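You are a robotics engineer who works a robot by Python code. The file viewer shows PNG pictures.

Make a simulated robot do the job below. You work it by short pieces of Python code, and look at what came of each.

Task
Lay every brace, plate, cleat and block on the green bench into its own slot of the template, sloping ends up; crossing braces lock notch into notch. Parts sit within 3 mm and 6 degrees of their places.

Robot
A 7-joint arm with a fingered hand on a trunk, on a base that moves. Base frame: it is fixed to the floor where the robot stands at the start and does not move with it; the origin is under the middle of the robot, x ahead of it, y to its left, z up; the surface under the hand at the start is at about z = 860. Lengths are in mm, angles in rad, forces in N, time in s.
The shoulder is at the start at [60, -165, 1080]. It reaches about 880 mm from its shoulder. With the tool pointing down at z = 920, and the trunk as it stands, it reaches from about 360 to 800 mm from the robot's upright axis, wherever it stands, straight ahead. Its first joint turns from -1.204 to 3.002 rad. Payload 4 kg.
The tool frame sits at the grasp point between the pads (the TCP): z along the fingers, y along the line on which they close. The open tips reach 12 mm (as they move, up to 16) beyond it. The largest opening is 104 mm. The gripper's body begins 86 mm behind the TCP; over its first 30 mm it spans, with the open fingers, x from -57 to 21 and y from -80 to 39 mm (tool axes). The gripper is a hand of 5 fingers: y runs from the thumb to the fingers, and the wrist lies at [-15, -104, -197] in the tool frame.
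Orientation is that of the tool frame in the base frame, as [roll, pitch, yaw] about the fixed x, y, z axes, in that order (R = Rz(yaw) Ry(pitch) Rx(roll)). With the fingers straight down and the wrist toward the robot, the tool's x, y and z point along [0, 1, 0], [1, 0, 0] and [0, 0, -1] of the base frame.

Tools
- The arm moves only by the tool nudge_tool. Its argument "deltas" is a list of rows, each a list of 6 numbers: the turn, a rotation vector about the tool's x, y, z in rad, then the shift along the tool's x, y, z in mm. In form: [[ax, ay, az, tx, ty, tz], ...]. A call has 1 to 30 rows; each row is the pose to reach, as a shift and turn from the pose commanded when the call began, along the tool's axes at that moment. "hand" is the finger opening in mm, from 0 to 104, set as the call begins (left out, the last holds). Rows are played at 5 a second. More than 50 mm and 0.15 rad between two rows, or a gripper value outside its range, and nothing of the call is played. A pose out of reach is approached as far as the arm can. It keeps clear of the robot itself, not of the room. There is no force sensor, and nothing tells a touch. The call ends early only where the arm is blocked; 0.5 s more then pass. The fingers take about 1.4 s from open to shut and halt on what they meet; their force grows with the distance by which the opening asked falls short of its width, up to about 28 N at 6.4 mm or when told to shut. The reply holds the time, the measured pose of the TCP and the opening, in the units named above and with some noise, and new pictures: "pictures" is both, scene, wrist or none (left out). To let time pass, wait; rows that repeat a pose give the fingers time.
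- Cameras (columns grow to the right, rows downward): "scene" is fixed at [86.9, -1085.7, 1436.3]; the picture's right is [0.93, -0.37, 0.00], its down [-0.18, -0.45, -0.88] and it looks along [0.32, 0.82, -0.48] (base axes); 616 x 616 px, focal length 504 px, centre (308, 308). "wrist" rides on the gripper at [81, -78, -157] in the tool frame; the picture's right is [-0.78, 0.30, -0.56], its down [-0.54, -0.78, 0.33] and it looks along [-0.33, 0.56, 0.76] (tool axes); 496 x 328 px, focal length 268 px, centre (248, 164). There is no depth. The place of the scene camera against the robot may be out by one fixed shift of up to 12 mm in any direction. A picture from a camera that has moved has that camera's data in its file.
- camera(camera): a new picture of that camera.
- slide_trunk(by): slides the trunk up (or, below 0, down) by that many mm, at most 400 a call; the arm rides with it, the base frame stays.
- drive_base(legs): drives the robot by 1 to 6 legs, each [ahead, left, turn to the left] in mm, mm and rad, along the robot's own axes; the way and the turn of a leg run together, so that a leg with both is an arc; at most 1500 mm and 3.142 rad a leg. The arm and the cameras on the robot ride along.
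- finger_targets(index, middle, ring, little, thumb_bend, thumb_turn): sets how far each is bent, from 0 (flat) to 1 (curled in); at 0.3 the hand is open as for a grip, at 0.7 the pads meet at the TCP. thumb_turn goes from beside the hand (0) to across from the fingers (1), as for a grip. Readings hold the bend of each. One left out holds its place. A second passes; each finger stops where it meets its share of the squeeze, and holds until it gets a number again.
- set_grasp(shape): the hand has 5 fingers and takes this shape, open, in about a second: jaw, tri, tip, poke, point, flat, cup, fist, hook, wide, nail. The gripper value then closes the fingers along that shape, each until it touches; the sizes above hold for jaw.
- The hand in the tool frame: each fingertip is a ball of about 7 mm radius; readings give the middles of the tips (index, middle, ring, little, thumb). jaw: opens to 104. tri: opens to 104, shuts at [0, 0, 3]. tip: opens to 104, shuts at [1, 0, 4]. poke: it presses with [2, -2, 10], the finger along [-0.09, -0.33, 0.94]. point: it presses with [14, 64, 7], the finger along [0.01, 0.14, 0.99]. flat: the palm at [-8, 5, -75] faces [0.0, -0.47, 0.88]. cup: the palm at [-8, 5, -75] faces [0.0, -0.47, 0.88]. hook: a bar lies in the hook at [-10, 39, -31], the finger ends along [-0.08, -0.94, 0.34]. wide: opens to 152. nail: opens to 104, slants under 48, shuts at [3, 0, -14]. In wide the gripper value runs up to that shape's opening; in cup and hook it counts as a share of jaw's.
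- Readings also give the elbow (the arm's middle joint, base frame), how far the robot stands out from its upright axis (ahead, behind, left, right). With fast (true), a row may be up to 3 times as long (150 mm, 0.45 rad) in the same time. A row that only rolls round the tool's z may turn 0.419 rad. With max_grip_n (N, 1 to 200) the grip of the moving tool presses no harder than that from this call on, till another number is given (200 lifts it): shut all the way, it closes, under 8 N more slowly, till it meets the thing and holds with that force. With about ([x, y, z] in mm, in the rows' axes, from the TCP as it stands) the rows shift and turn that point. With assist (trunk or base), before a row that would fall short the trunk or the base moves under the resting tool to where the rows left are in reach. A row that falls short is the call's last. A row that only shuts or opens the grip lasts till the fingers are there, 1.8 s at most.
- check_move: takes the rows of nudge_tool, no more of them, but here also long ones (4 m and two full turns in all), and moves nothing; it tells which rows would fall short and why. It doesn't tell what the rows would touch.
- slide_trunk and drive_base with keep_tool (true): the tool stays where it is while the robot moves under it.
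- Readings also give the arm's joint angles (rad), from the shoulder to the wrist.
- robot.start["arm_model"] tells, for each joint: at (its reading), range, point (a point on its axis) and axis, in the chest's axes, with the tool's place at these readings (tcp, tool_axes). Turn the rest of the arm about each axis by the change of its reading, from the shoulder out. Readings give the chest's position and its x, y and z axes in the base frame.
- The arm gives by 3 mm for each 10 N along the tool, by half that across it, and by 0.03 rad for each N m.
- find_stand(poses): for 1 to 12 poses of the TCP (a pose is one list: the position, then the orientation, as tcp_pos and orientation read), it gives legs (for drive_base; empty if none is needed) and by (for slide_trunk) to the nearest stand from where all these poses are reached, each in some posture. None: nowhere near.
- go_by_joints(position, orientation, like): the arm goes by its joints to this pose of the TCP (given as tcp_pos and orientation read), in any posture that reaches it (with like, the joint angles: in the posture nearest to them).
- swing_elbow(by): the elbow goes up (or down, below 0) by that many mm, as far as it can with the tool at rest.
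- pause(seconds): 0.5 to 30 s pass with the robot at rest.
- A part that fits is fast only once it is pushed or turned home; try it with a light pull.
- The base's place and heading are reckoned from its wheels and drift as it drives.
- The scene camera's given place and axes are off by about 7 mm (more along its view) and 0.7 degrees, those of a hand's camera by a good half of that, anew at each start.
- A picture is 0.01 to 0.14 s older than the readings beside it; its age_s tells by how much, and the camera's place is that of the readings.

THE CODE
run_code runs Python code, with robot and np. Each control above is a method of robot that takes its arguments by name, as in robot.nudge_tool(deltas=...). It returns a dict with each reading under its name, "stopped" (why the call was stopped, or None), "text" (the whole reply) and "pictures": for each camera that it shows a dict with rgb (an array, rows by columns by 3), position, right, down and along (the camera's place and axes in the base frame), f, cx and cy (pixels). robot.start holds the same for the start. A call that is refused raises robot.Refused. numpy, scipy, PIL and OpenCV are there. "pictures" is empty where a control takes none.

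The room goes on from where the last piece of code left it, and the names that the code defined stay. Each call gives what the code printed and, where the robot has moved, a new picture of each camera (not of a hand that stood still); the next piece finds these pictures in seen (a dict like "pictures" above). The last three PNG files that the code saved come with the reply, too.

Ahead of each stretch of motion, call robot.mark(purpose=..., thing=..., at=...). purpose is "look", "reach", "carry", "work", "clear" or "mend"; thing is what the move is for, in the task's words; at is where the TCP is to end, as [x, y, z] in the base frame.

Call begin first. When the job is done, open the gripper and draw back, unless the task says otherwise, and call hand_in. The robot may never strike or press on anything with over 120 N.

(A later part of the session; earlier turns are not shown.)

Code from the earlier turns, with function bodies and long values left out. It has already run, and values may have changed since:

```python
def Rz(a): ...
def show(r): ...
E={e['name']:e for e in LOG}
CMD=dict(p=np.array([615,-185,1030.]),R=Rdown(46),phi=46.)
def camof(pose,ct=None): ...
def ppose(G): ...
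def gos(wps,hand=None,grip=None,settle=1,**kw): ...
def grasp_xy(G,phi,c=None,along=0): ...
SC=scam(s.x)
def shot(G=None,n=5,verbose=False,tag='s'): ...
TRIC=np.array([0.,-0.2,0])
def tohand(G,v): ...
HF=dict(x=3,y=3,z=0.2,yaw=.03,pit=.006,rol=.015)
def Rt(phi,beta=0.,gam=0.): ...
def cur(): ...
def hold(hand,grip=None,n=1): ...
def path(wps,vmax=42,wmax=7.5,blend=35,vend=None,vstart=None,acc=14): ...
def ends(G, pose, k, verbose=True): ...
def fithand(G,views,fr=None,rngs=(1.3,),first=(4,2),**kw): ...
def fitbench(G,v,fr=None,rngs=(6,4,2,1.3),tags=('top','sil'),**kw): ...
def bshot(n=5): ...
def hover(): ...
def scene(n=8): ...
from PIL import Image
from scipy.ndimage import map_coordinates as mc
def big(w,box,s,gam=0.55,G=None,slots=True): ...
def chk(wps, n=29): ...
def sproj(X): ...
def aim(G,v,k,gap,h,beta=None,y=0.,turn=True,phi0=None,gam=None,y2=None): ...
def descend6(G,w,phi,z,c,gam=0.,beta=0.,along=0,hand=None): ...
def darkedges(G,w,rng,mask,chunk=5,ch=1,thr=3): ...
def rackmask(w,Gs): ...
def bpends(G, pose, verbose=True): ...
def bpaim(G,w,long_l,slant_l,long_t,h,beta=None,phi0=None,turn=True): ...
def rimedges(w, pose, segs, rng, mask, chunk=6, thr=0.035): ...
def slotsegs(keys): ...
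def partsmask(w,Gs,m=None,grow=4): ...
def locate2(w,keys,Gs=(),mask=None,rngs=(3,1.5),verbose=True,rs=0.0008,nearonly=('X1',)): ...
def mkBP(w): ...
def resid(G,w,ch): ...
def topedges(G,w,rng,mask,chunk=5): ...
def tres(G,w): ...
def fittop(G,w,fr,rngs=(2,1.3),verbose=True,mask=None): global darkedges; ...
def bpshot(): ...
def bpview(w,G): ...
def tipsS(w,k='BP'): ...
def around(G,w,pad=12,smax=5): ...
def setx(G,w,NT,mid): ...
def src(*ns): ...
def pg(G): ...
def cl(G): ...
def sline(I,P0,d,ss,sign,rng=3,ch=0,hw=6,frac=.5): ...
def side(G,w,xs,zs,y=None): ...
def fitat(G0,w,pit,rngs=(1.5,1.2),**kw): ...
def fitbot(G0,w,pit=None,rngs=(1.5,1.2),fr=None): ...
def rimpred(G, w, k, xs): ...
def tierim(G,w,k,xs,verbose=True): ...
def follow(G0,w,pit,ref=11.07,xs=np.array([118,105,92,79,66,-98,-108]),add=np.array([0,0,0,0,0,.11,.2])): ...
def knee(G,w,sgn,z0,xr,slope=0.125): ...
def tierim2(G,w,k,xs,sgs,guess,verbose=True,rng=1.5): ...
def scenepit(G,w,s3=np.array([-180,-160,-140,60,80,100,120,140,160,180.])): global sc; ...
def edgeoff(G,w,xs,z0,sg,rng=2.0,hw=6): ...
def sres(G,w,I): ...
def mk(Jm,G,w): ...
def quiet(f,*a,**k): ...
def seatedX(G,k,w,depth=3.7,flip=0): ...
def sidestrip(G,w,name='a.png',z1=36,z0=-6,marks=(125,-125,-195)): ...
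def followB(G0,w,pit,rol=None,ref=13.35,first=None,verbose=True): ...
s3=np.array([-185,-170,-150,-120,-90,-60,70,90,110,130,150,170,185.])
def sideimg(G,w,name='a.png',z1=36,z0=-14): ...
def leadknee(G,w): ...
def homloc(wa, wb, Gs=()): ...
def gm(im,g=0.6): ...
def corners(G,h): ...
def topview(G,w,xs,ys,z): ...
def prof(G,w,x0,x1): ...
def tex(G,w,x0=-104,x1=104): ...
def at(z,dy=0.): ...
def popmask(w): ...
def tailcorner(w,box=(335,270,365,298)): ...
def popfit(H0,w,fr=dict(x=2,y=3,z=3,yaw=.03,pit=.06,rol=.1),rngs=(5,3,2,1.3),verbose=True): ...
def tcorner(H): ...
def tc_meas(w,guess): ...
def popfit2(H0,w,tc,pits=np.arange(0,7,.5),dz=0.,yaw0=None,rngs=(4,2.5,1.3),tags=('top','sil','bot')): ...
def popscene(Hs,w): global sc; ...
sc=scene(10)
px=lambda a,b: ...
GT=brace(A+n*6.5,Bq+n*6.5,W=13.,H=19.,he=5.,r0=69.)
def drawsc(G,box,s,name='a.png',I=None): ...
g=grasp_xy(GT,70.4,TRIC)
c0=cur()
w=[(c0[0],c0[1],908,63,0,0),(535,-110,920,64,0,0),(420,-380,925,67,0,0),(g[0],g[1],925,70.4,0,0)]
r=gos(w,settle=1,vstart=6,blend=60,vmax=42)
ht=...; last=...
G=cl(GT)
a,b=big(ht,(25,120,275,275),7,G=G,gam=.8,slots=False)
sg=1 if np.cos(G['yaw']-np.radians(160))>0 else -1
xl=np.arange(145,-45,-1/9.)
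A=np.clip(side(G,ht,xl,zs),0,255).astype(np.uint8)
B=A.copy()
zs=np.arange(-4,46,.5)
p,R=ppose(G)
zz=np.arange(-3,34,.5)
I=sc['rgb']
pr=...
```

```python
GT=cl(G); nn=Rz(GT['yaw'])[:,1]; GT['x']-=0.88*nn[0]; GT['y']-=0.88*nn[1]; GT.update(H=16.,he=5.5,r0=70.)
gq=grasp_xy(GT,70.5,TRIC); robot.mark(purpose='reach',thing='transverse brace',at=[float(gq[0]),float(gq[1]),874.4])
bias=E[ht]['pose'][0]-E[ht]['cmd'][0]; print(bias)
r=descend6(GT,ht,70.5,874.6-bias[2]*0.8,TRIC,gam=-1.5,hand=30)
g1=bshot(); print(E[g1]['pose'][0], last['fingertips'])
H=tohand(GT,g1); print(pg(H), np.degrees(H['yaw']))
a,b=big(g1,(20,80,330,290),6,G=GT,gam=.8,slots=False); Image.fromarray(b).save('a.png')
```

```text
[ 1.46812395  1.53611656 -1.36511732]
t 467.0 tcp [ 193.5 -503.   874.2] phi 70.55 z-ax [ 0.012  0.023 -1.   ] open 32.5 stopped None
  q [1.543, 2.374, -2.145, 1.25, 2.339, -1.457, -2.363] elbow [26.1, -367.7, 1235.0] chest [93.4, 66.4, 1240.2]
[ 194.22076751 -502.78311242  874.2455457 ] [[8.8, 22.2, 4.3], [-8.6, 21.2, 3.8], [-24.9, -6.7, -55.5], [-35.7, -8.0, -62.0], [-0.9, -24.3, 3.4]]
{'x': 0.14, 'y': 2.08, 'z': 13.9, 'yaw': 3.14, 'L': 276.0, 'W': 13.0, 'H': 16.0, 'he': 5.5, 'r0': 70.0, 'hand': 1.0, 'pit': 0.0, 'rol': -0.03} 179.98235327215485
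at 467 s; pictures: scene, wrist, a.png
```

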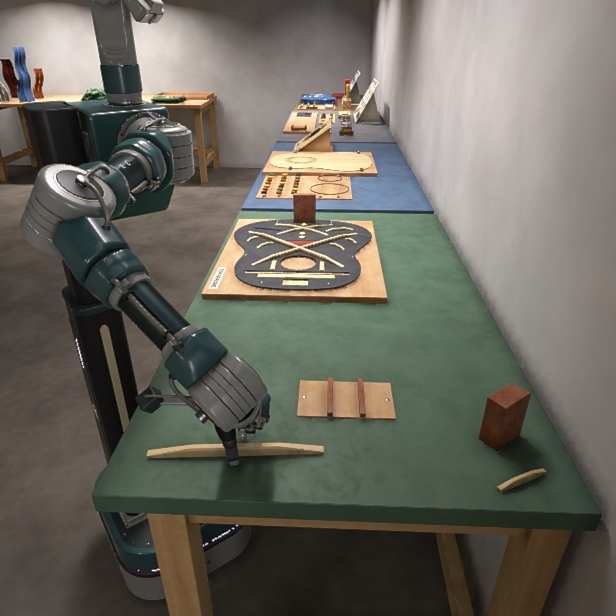

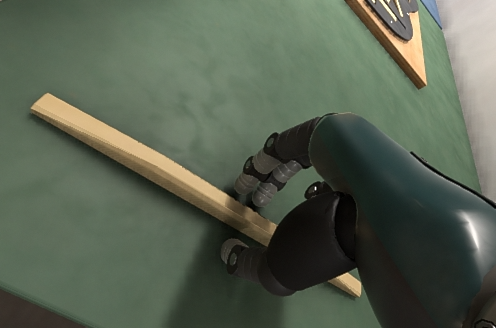

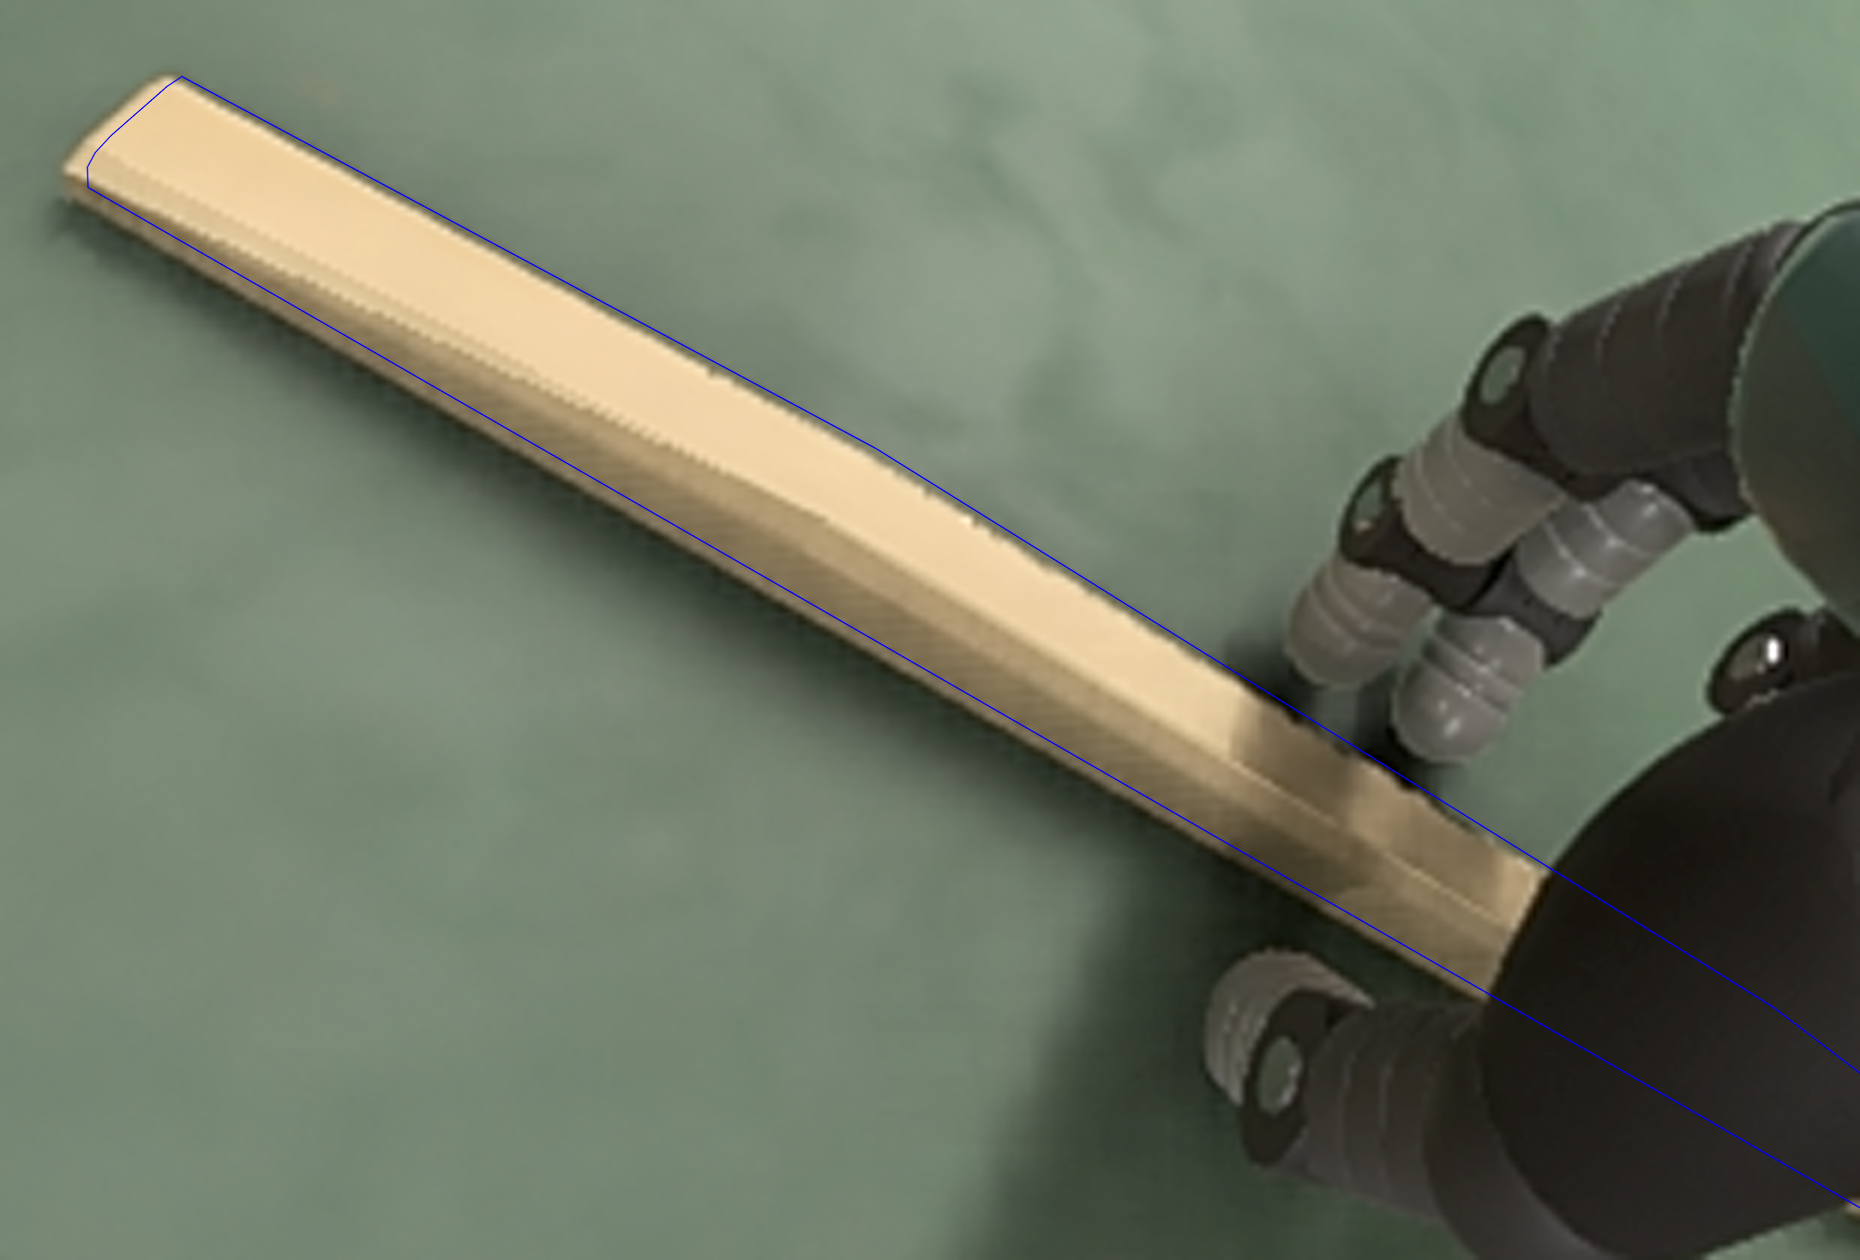

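```python
G=cl(GT); fitbench(G,g1,dict(x=3,y=3,yaw=.02,z=1.5),rngs=(4,2,1.3)); print(pg(G)); H=tohand(G,g1); print(pg(H))
G=cl(GT); fitbench(G,g1,dict(x=3,y=3,yaw=.02),rngs=(4,2,1.3)); print(pg(G)); H=tohand(G,g1); print(pg(H))
def strip(G,w,name='a.png',z1=48,z0=-8):
    zs=np.arange(z1,z0,-1/7.); xl=np.r_[np.arange(145,-25,-1/8.),np.arange(-105,-150,-1/8.)]
    A=np.clip(side(G,w,xl,zs),0,255); A=(255*(A/255)**0.8).astype(np.uint8); B=A.copy()
    for z in range(-5,z1,5): B[int((z1-z)*7),::6]=(0,0,255) if z else (255,0,0)
    for m in (138,-138): B[::4,np.abs(xl-m).argmin()]=(255,0,0)
    Image.fromarray(np.vstack([A,B])).save(name)
strip(G,g1)
xsT=np.array([125,110,95,60,45,30])
print('bottom',np.round(edgeoff(G,g1,xsT,-1,1,2.5,4),2))
print('flat top',np.round(edgeoff(G,g1,[60,45,30],12,1,2.5,4),2))
print('bevel top',np.round(edgeoff(G,g1,[60,45,30],21,1,2.5,4),2))
print('far',np.round(edgeoff(G,g1,[60,45,30],39,-1,4,4),2))
sc=scene(10); SREF=sc['rgb'].copy(); print(s3)
```

```text
n 66 med 0.10 out 2 | x 193.76(0.17) y -502.14(0.80) yaw -19.70(0.04)deg z 861.47(1.20)
{'x': 193.76, 'y': -502.14, 'z': 861.47, 'yaw': -0.34, 'L': 276.0, 'W': 13.0, 'H': 16.0, 'he': 5.5, 'r0': 70.0, '_ms': '..'}
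{'x': 0.69, 'y': 0.13, 'z': 12.79, 'yaw': 3.14, 'L': 276.0, 'W': 13.0, 'H': 16.0, 'he': 5.5, 'r0': 70.0, 'hand': 1.0, 'pit': 0.0, 'rol': -0.03}
n 66 med 0.11 out 2 | x 193.62(0.04) y -501.42(0.05) yaw -19.67(0.03)deg
{'x': 193.62, 'y': -501.42, 'z': 860.4, 'yaw': -0.34, 'L': 276.0, 'W': 13.0, 'H': 16.0, 'he': 5.5, 'r0': 70.0, '_ms': '..'}
{'x': 1.07, 'y': 0.73, 'z': 13.87, 'yaw': 3.14, 'L': 276.0, 'W': 13.0, 'H': 16.0, 'he': 5.5, 'r0': 70.0, 'hand': 1.0, 'pit': 0.0, 'rol': -0.03}
bottom [-1.22 -1.06 -0.93 -0.56 -0.35 -0.19]
flat top [12.61 13.08 13.2 ]
bevel top [20.51 20.59 20.75]
far [35.63 35.77 35.84]
[-185. -170. -150. -120.  -90.  -60.   70.   90.  110.  130.  150.  170.  185.]
at 467 s; pictures: a.png
```

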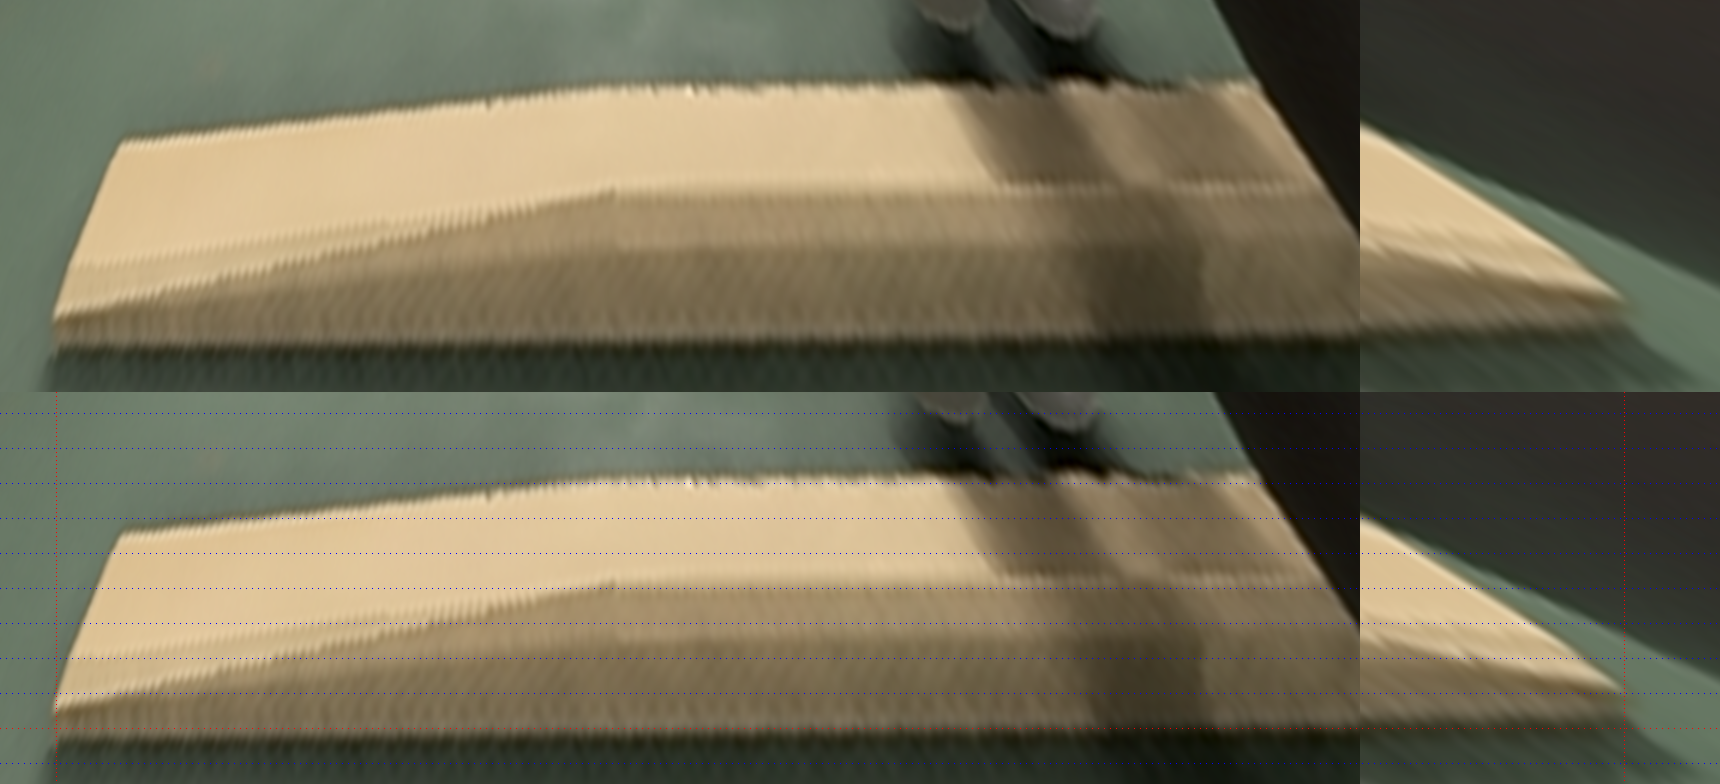

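```python
GT=cl(G); GT['yaw']+=np.radians(0.0)
robot.mark(purpose='reach',thing='transverse brace',at=list(map(float,CMD['p'])))
r=hold(0,7); show(r)
g2=bshot(); G=cl(GT); fitbench(G,g2,dict(x=3,y=3,yaw=.04),rngs=(6,4,2,1.3)); H=tohand(G,g2); print(pg(H),np.degrees([H['yaw'],H['pit'],H['rol']]))
strip(G,g2)
print('bottom',np.round(edgeoff(G,g2,xsT,-1,1,2.5,4),2))
print('flat top',np.round(edgeoff(G,g2,[60,45,30],12,1,2.5,4),2))
print('bevel top',np.round(edgeoff(G,g2,[60,45,30],21,1,2.5,4),2))
print('far',np.round(edgeoff(G,g2,[60,45,30],36,-1,4,4),2)); print(HF)
```

```text
t 468.3 open 9.4 tips [[9.2, 10.3, 3.5], [-8.8, 9.7, 4.5], [-0.2, -13.8, 2.8]]
t 468.3 tcp [ 193.5 -502.7  874.5] phi 70.49 z-ax [ 0.01   0.023 -1.   ] open 9.4 stopped None
  q [1.543, 2.375, -2.143, 1.253, 2.339, -1.456, -2.361] elbow [28.7, -371.2, 1236.5] chest [93.4, 66.3, 1240.2]
n 56 med 0.07 out 0 | x 192.59(0.04) y -504.02(0.06) yaw -19.12(0.04)deg
{'x': 0.93, 'y': -2.34, 'z': 14.08, 'yaw': -3.13, 'L': 276.0, 'W': 13.0, 'H': 16.0, 'he': 5.5, 'r0': 70.0, 'hand': 1.0, 'pit': 0.0, 'rol': -0.03} [-179.57675232    0.13039599   -1.4700744 ]
bottom [-1.47 -1.21 -0.98 -0.48 -0.32 -0.05]
flat top [12.4  13.   13.25]
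bevel top [20.54 20.68 21.06]
far [36.73 37.   36.86]
{'x': 3, 'y': 3, 'z': 0.2, 'yaw': 0.03, 'pit': 0.006, 'rol': 0.015}
at 468 s; pictures: scene, wrist, a.png
```

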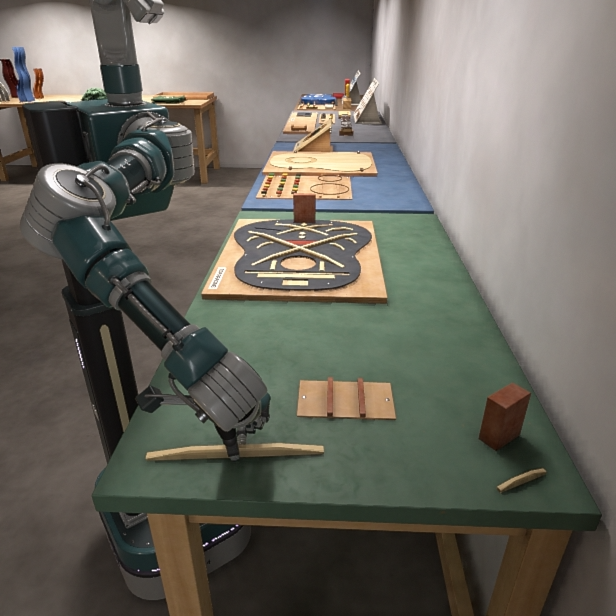

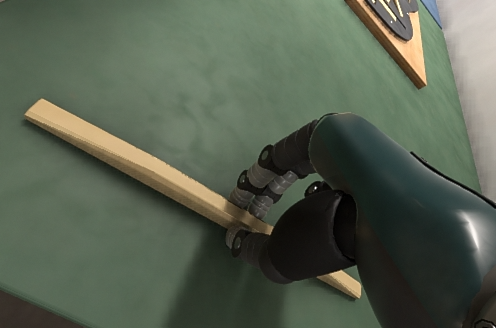

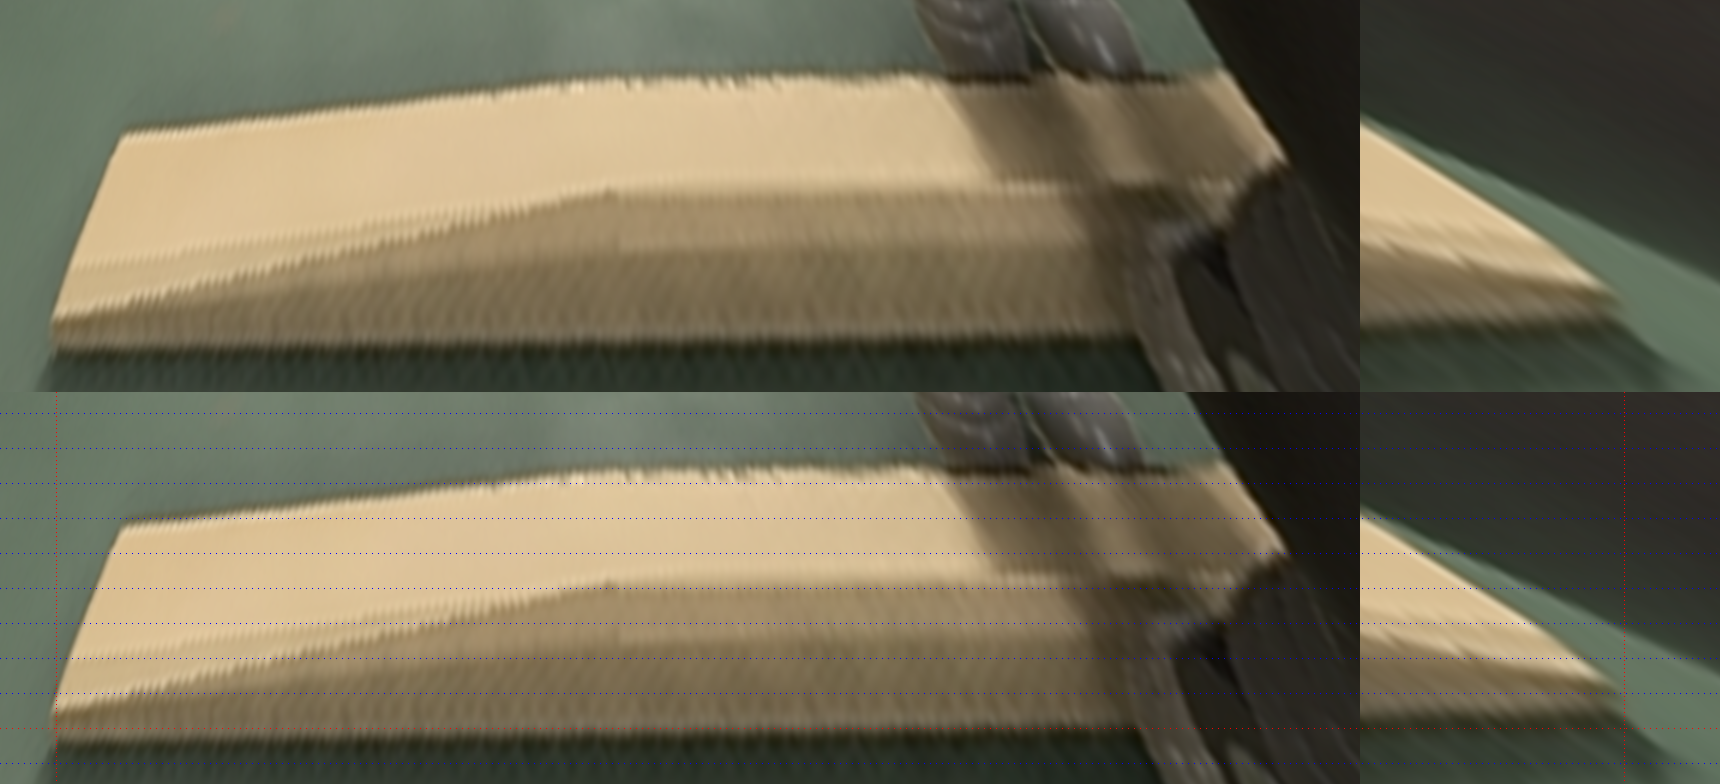

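```python
G2=cl(G); G2['yaw']+=np.pi
xsb=np.array([128,115,100,85,70,55,40,25,-125,-118.])
for it in range(3):
    d=edgeoff(G2,g2,xsb,0,1,2.5,3); q=np.polyfit(xsb,d,1,w=np.where(xsb>0,1,.6)); tp=E[g2]['pose'][1][:,1]
    G2['x']+=tp[0]*q[1]*0.44; G2['y']+=tp[1]*q[1]*0.44; G2['yaw']+=-q[0]*0.44
print(np.round(edgeoff(G2,g2,xsb,0,1,2.5,3),2)); print(pg(G2))
fitbench(G2,g2,dict(H=2,he=2,r0=4,L=1.),rngs=(2,1.3)); 
G3=cl(G2); fitbench(G3,g2,dict(x=3,y=3,yaw=.04),rngs=(1.3,)); print(np.round(edgeoff(G3,g2,xsb,0,1,2.5,3),2))
H=tohand(G3,g2); print(pg(H),np.degrees([H['yaw'],H['pit'],H['rol']]))
a,b=big(g2,(15,85,375,310),5,G=G3,gam=.8,slots=False); Image.fromarray(b).save('b.png'); strip(G3,g2)
xsF=np.array([125,110,95,80,60,45,30])
REF=dict(flat=edgeoff(G3,g2,[60,45,30],13,1,2.5,4),bev=edgeoff(G3,g2,[60,45,30],21,1,2.5,4),far=edgeoff(G3,g2,[60,45,30],37,-1,4,4)); print(REF)
sc=scene(10); drawsc(G3,(140,432,332,468),10,'c.png')
```

```text
[ 0.02  0.02  0.01  0.03 -0.01 -0.02 -0.02 -0.09 -0.1   0.23]
{'x': 192.66, 'y': -503.83, 'z': 860.4, 'yaw': 2.81, 'L': 276.0, 'W': 13.0, 'H': 16.0, 'he': 5.5, 'r0': 70.0}
n 54 med 0.07 out 1 | H 16.33(0.08) he 7.09(0.11) r0 68.76(0.96) L 274.95(0.11)
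n 55 med 0.07 out 0 | x 192.66(0.05) y -503.85(0.06) yaw 161.24(0.04)deg
[-0.    0.    0.    0.04  0.01  0.01  0.02 -0.04  0.06  0.38]
{'x': 0.92, 'y': -2.16, 'z': 14.09, 'yaw': 0.01, 'L': 274.95, 'W': 13.0, 'H': 16.33, 'he': 7.09, 'r0': 68.76, 'hand': 1.0, 'pit': -0.0, 'rol': 0.03} [ 0.7862434  -0.13970894  1.46921878]
{'flat': array([12.8475712 , 13.23101398, 13.27783641]), 'bev': array([20.96962244, 20.91054189, 21.07737764]), 'far': array([37.1069083 , 37.20123647, 36.88147969])}
at 468 s; pictures: b.png, a.png, c.png
```

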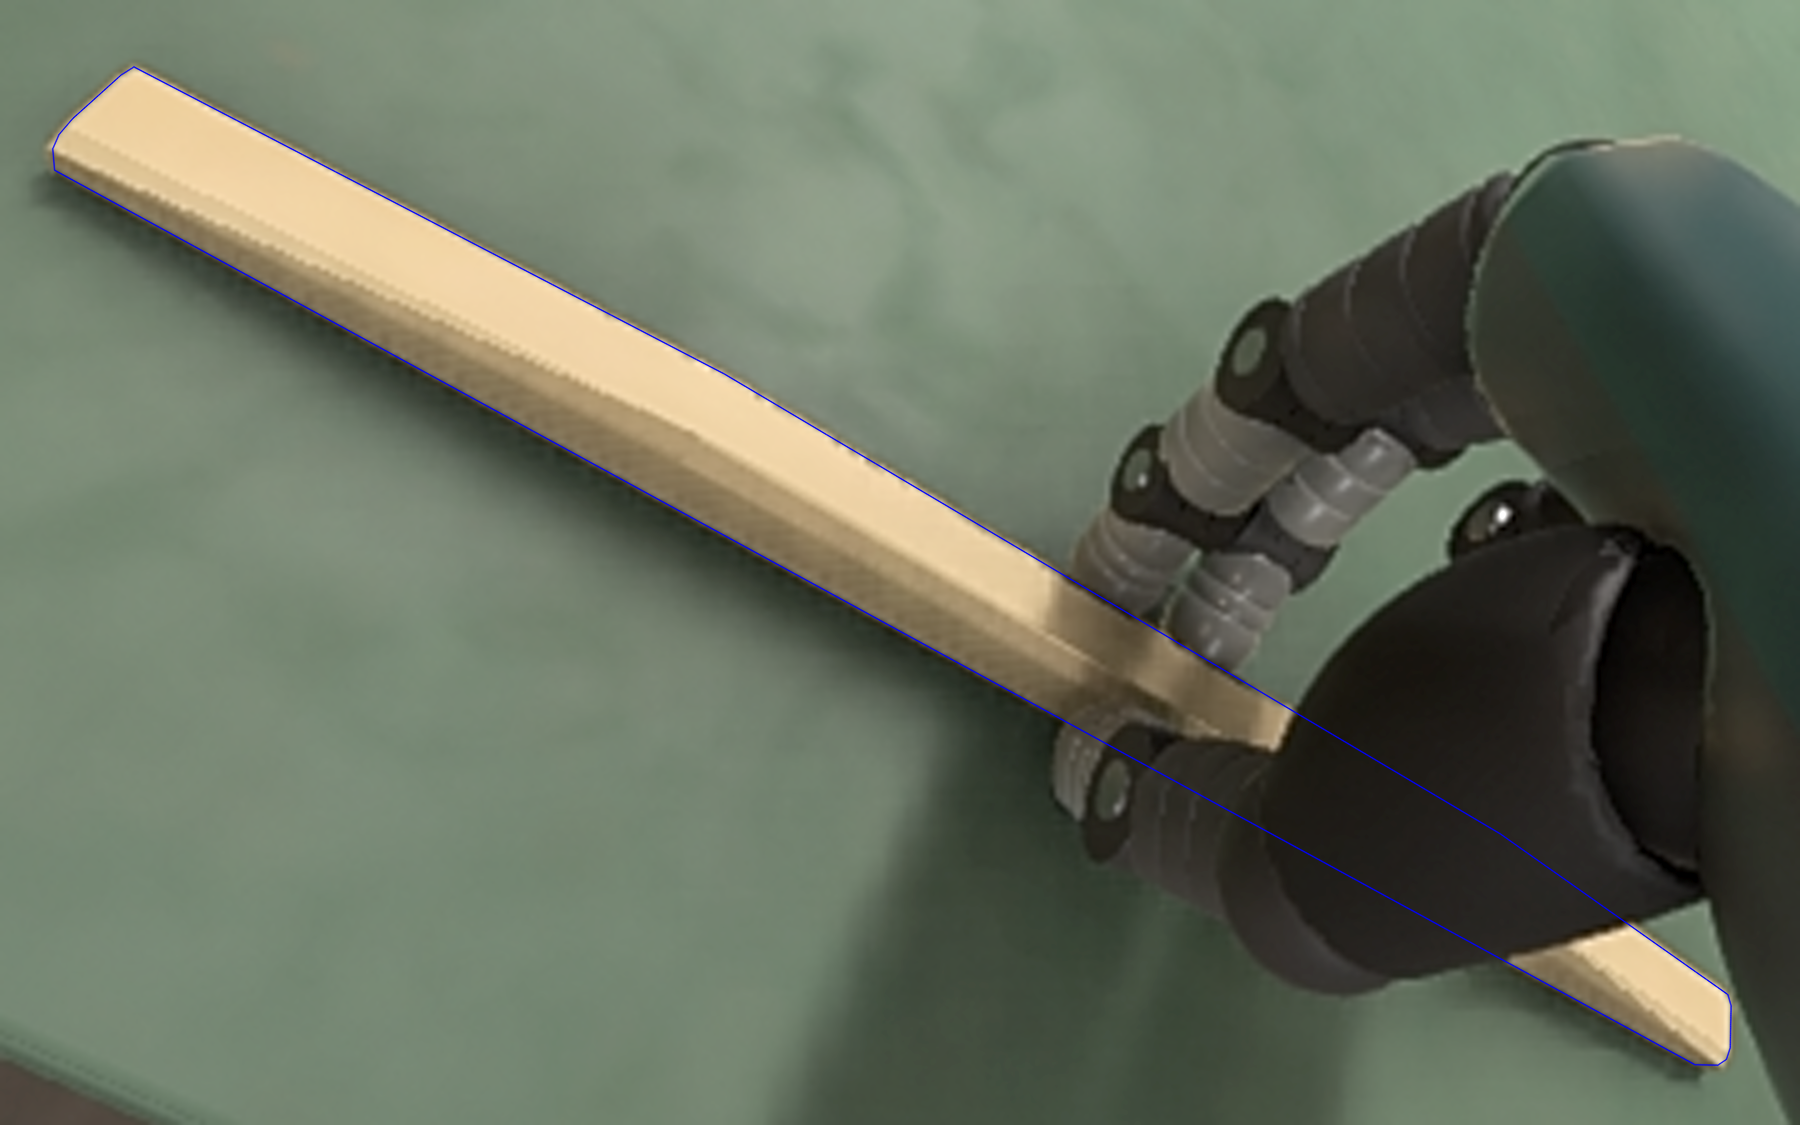

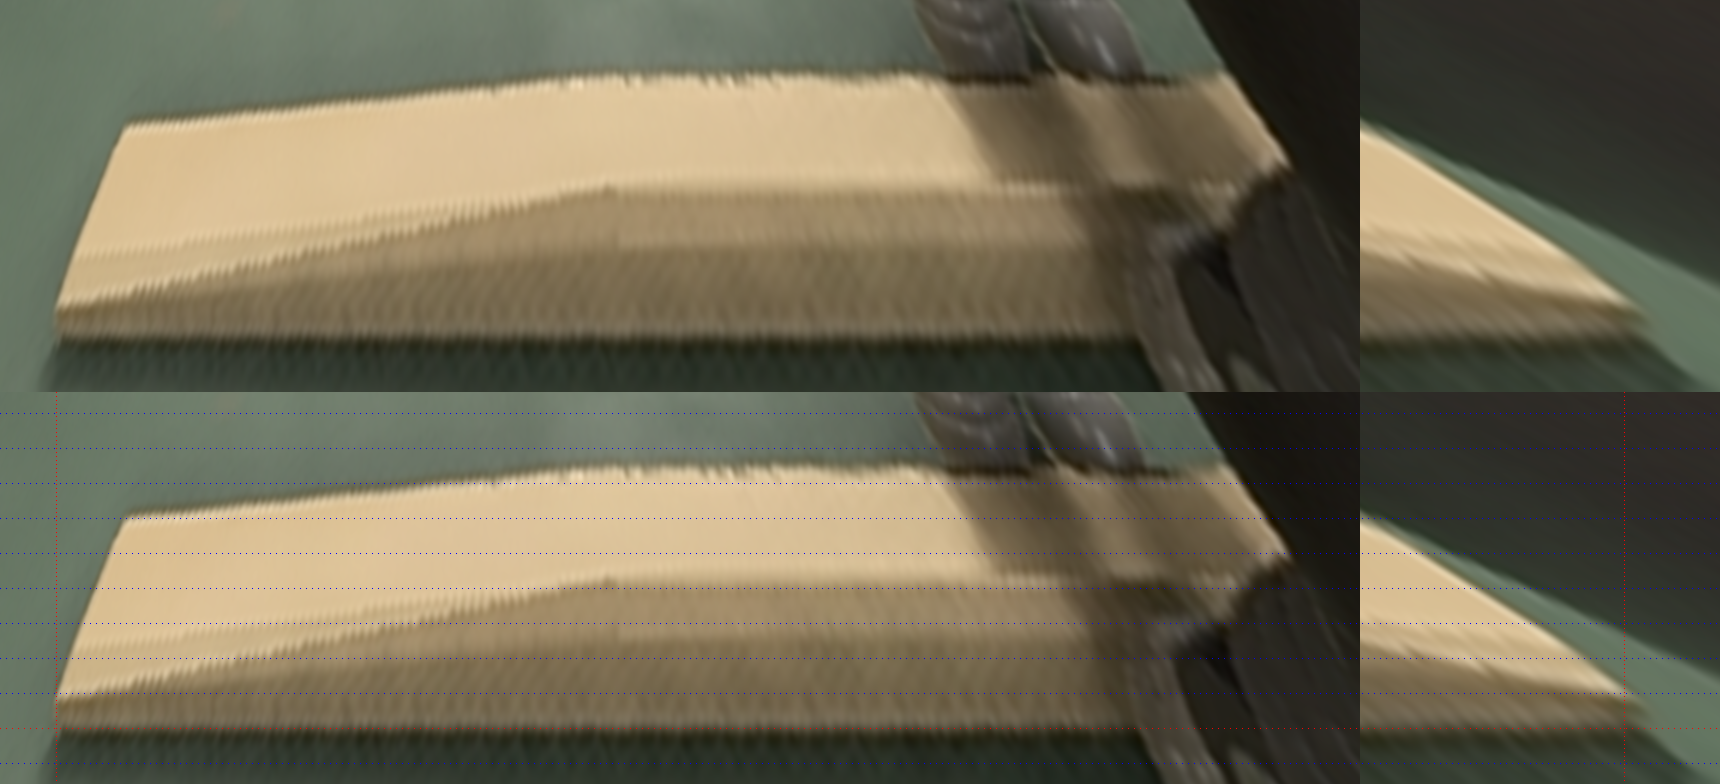

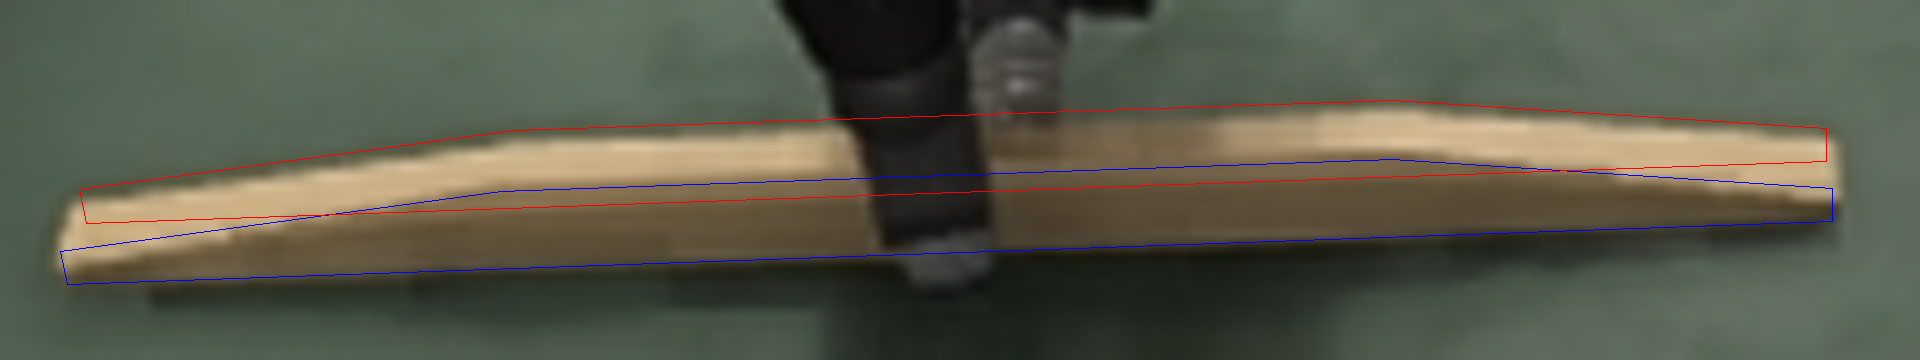

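```python
GH=tohand(G3,g2); GH['z']-=0.5; GH['y']-=0.23; GH['L']=275.6
KS='TR'
T=aim(GH,None,'TR',3,11,beta=3.3,gam=2.5,phi0=66,y=-0.5); print(T)
c0=cur()
w=[(c0[0],c0[1],905,c0[3],0,-1.5),(420,-380,927,68,0,0),(545,-120,927,66,1.5,1),(T[0]+3,T[1]-12,T[2]+6,T[3],3.3,2.5),tuple(T)]
chk(w); S=path(w,vstart=3,acc=3.5,vmax=34,blend=70,vend=4); print(len(S))
for s in S[::2]:
    p,R=ppose(GH); P=s[:3]+Rt(*s[3:])@p; A=Rt(*s[3:])@R[:,0]; print(np.round(s,1),np.round(P+138*A),np.round(P-138*A))
```

```text
[503.20602398  48.86823081 917.95748285  65.20326111   3.3          2.5       ]
every row is in reach 
30
[ 193.5 -501.8  880.4   70.5    0.    -1.5] [  61. -459.  867.] [ 323. -548.  867.]
[ 198.6 -499.1  898.    70.4    0.    -1.5] [  66. -456.  885.] [ 328. -545.  884.]
[ 226.9 -483.8  907.2   70.1    0.    -1.3] [  95. -440.  894.] [ 356. -531.  893.]
[ 268.6 -461.4  912.3   69.7    0.    -1. ] [ 137. -417.  899.] [ 397. -509.  898.]
[ 322.5 -432.4  917.5   69.1    0.    -0.6] [ 191. -387.  904.] [ 450. -482.  904.]
[ 381.1 -399.1  923.1   68.4    0.    -0.3] [ 250. -352.  910.] [ 508. -450.  909.]
[ 429.2 -352.1  926.4   67.8    0.2    0.1] [ 299. -304.  913.] [ 556. -404.  913.]
[ 461.8 -293.   927.    67.3    0.5    0.3] [ 332. -244.  913.] [ 588. -346.  914.]
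[ 491.2 -232.   927.    66.9    0.9    0.6] [ 362. -182.  912.] [ 617. -286.  915.]
[ 520.1 -170.8  927.    66.4    1.2    0.8] [ 391. -119.  911.] [ 646. -226.  916.]
[ 534.  -105.   926.5   65.9    1.7    1.2] [406. -53. 909.] [ 659. -162.  917.]
[526.8 -46.2 925.6  65.6   2.3   1.7] [399.   7. 907.] [ 652. -104.  917.]
[515.8  -2.  924.5  65.4   2.9   2.1] [388.  51. 905.] [640. -60. 917.]
[508.2  28.8 923.   65.3   3.2   2.4] [381.  82. 902.] [633. -30. 917.]
[504.   45.6 919.6  65.2   3.3   2.5] [377.  99. 899.] [629. -13. 914.]
at 468 s; pictures: scene, wrist
```

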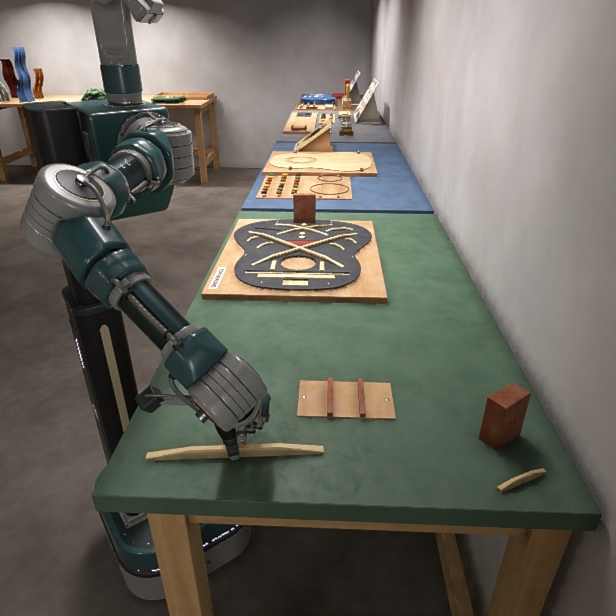

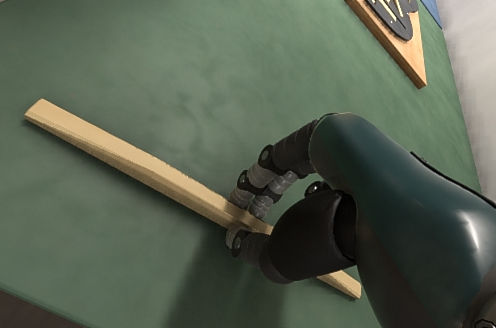

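```python
robot.mark(purpose='carry',thing='transverse brace',at=[500.,48.,898.])
print(len(path(w,vstart=3,acc=3.8,vmax=39,blend=70,vend=4)))
r=gos(w,settle=1,vstart=3,acc=3.8,vmax=39,blend=70,vend=4); print(last['fingertips'])
t1=shot(GH,verbose=True); G=cl(GH); fithand(G,[t1],first=(12,6,3)); ends(G,E[t1]['pose'],'TR')
a,b=big(t1,(15,55,375,310),5,G=G,gam=.8); Image.fromarray(b).save('b.png'); strip(G,t1)
```

```text
28
t 474.9 tcp [502.3  49.2 916.7] phi 65.15 z-ax [ 0.037 -0.058 -0.998] open 7.2 stopped None
  q [1.162, 1.206, -1.595, 2.328, 0.904, -0.824, 0.382] elbow [391.2, -343.9, 1190.5] chest [97.4, 69.1, 1244.5]
[[9.2, 10.3, 3.5], [-8.8, 9.7, 4.5], [-25.1, -4.0, -66.7], [-37.3, -5.2, -71.7], [1.0, -14.6, 2.1]]
s186 n 19 11 med 0.04 out 0 vs readings [ 0.7 -0.3 -0. ] [-1. -0. -0.] sd [0.1  0.07 0.16] | vs cmd [-0.28  0.19 -1.19]
n 105 med 0.09 out 5 | x 0.95(0.20) y -2.25(0.14) z 13.69(0.20) yaw -2.63(0.13)deg pit 0.38(0.24)deg rol 1.40(0.47)deg
TR lead gap 2.98 y 7.87 h 8.07 | tail gap -0.80 y -8.34 h 26.32 | turn -3.38 roll 3.7
at 475 s; pictures: scene, wrist, b.png, a.png
```

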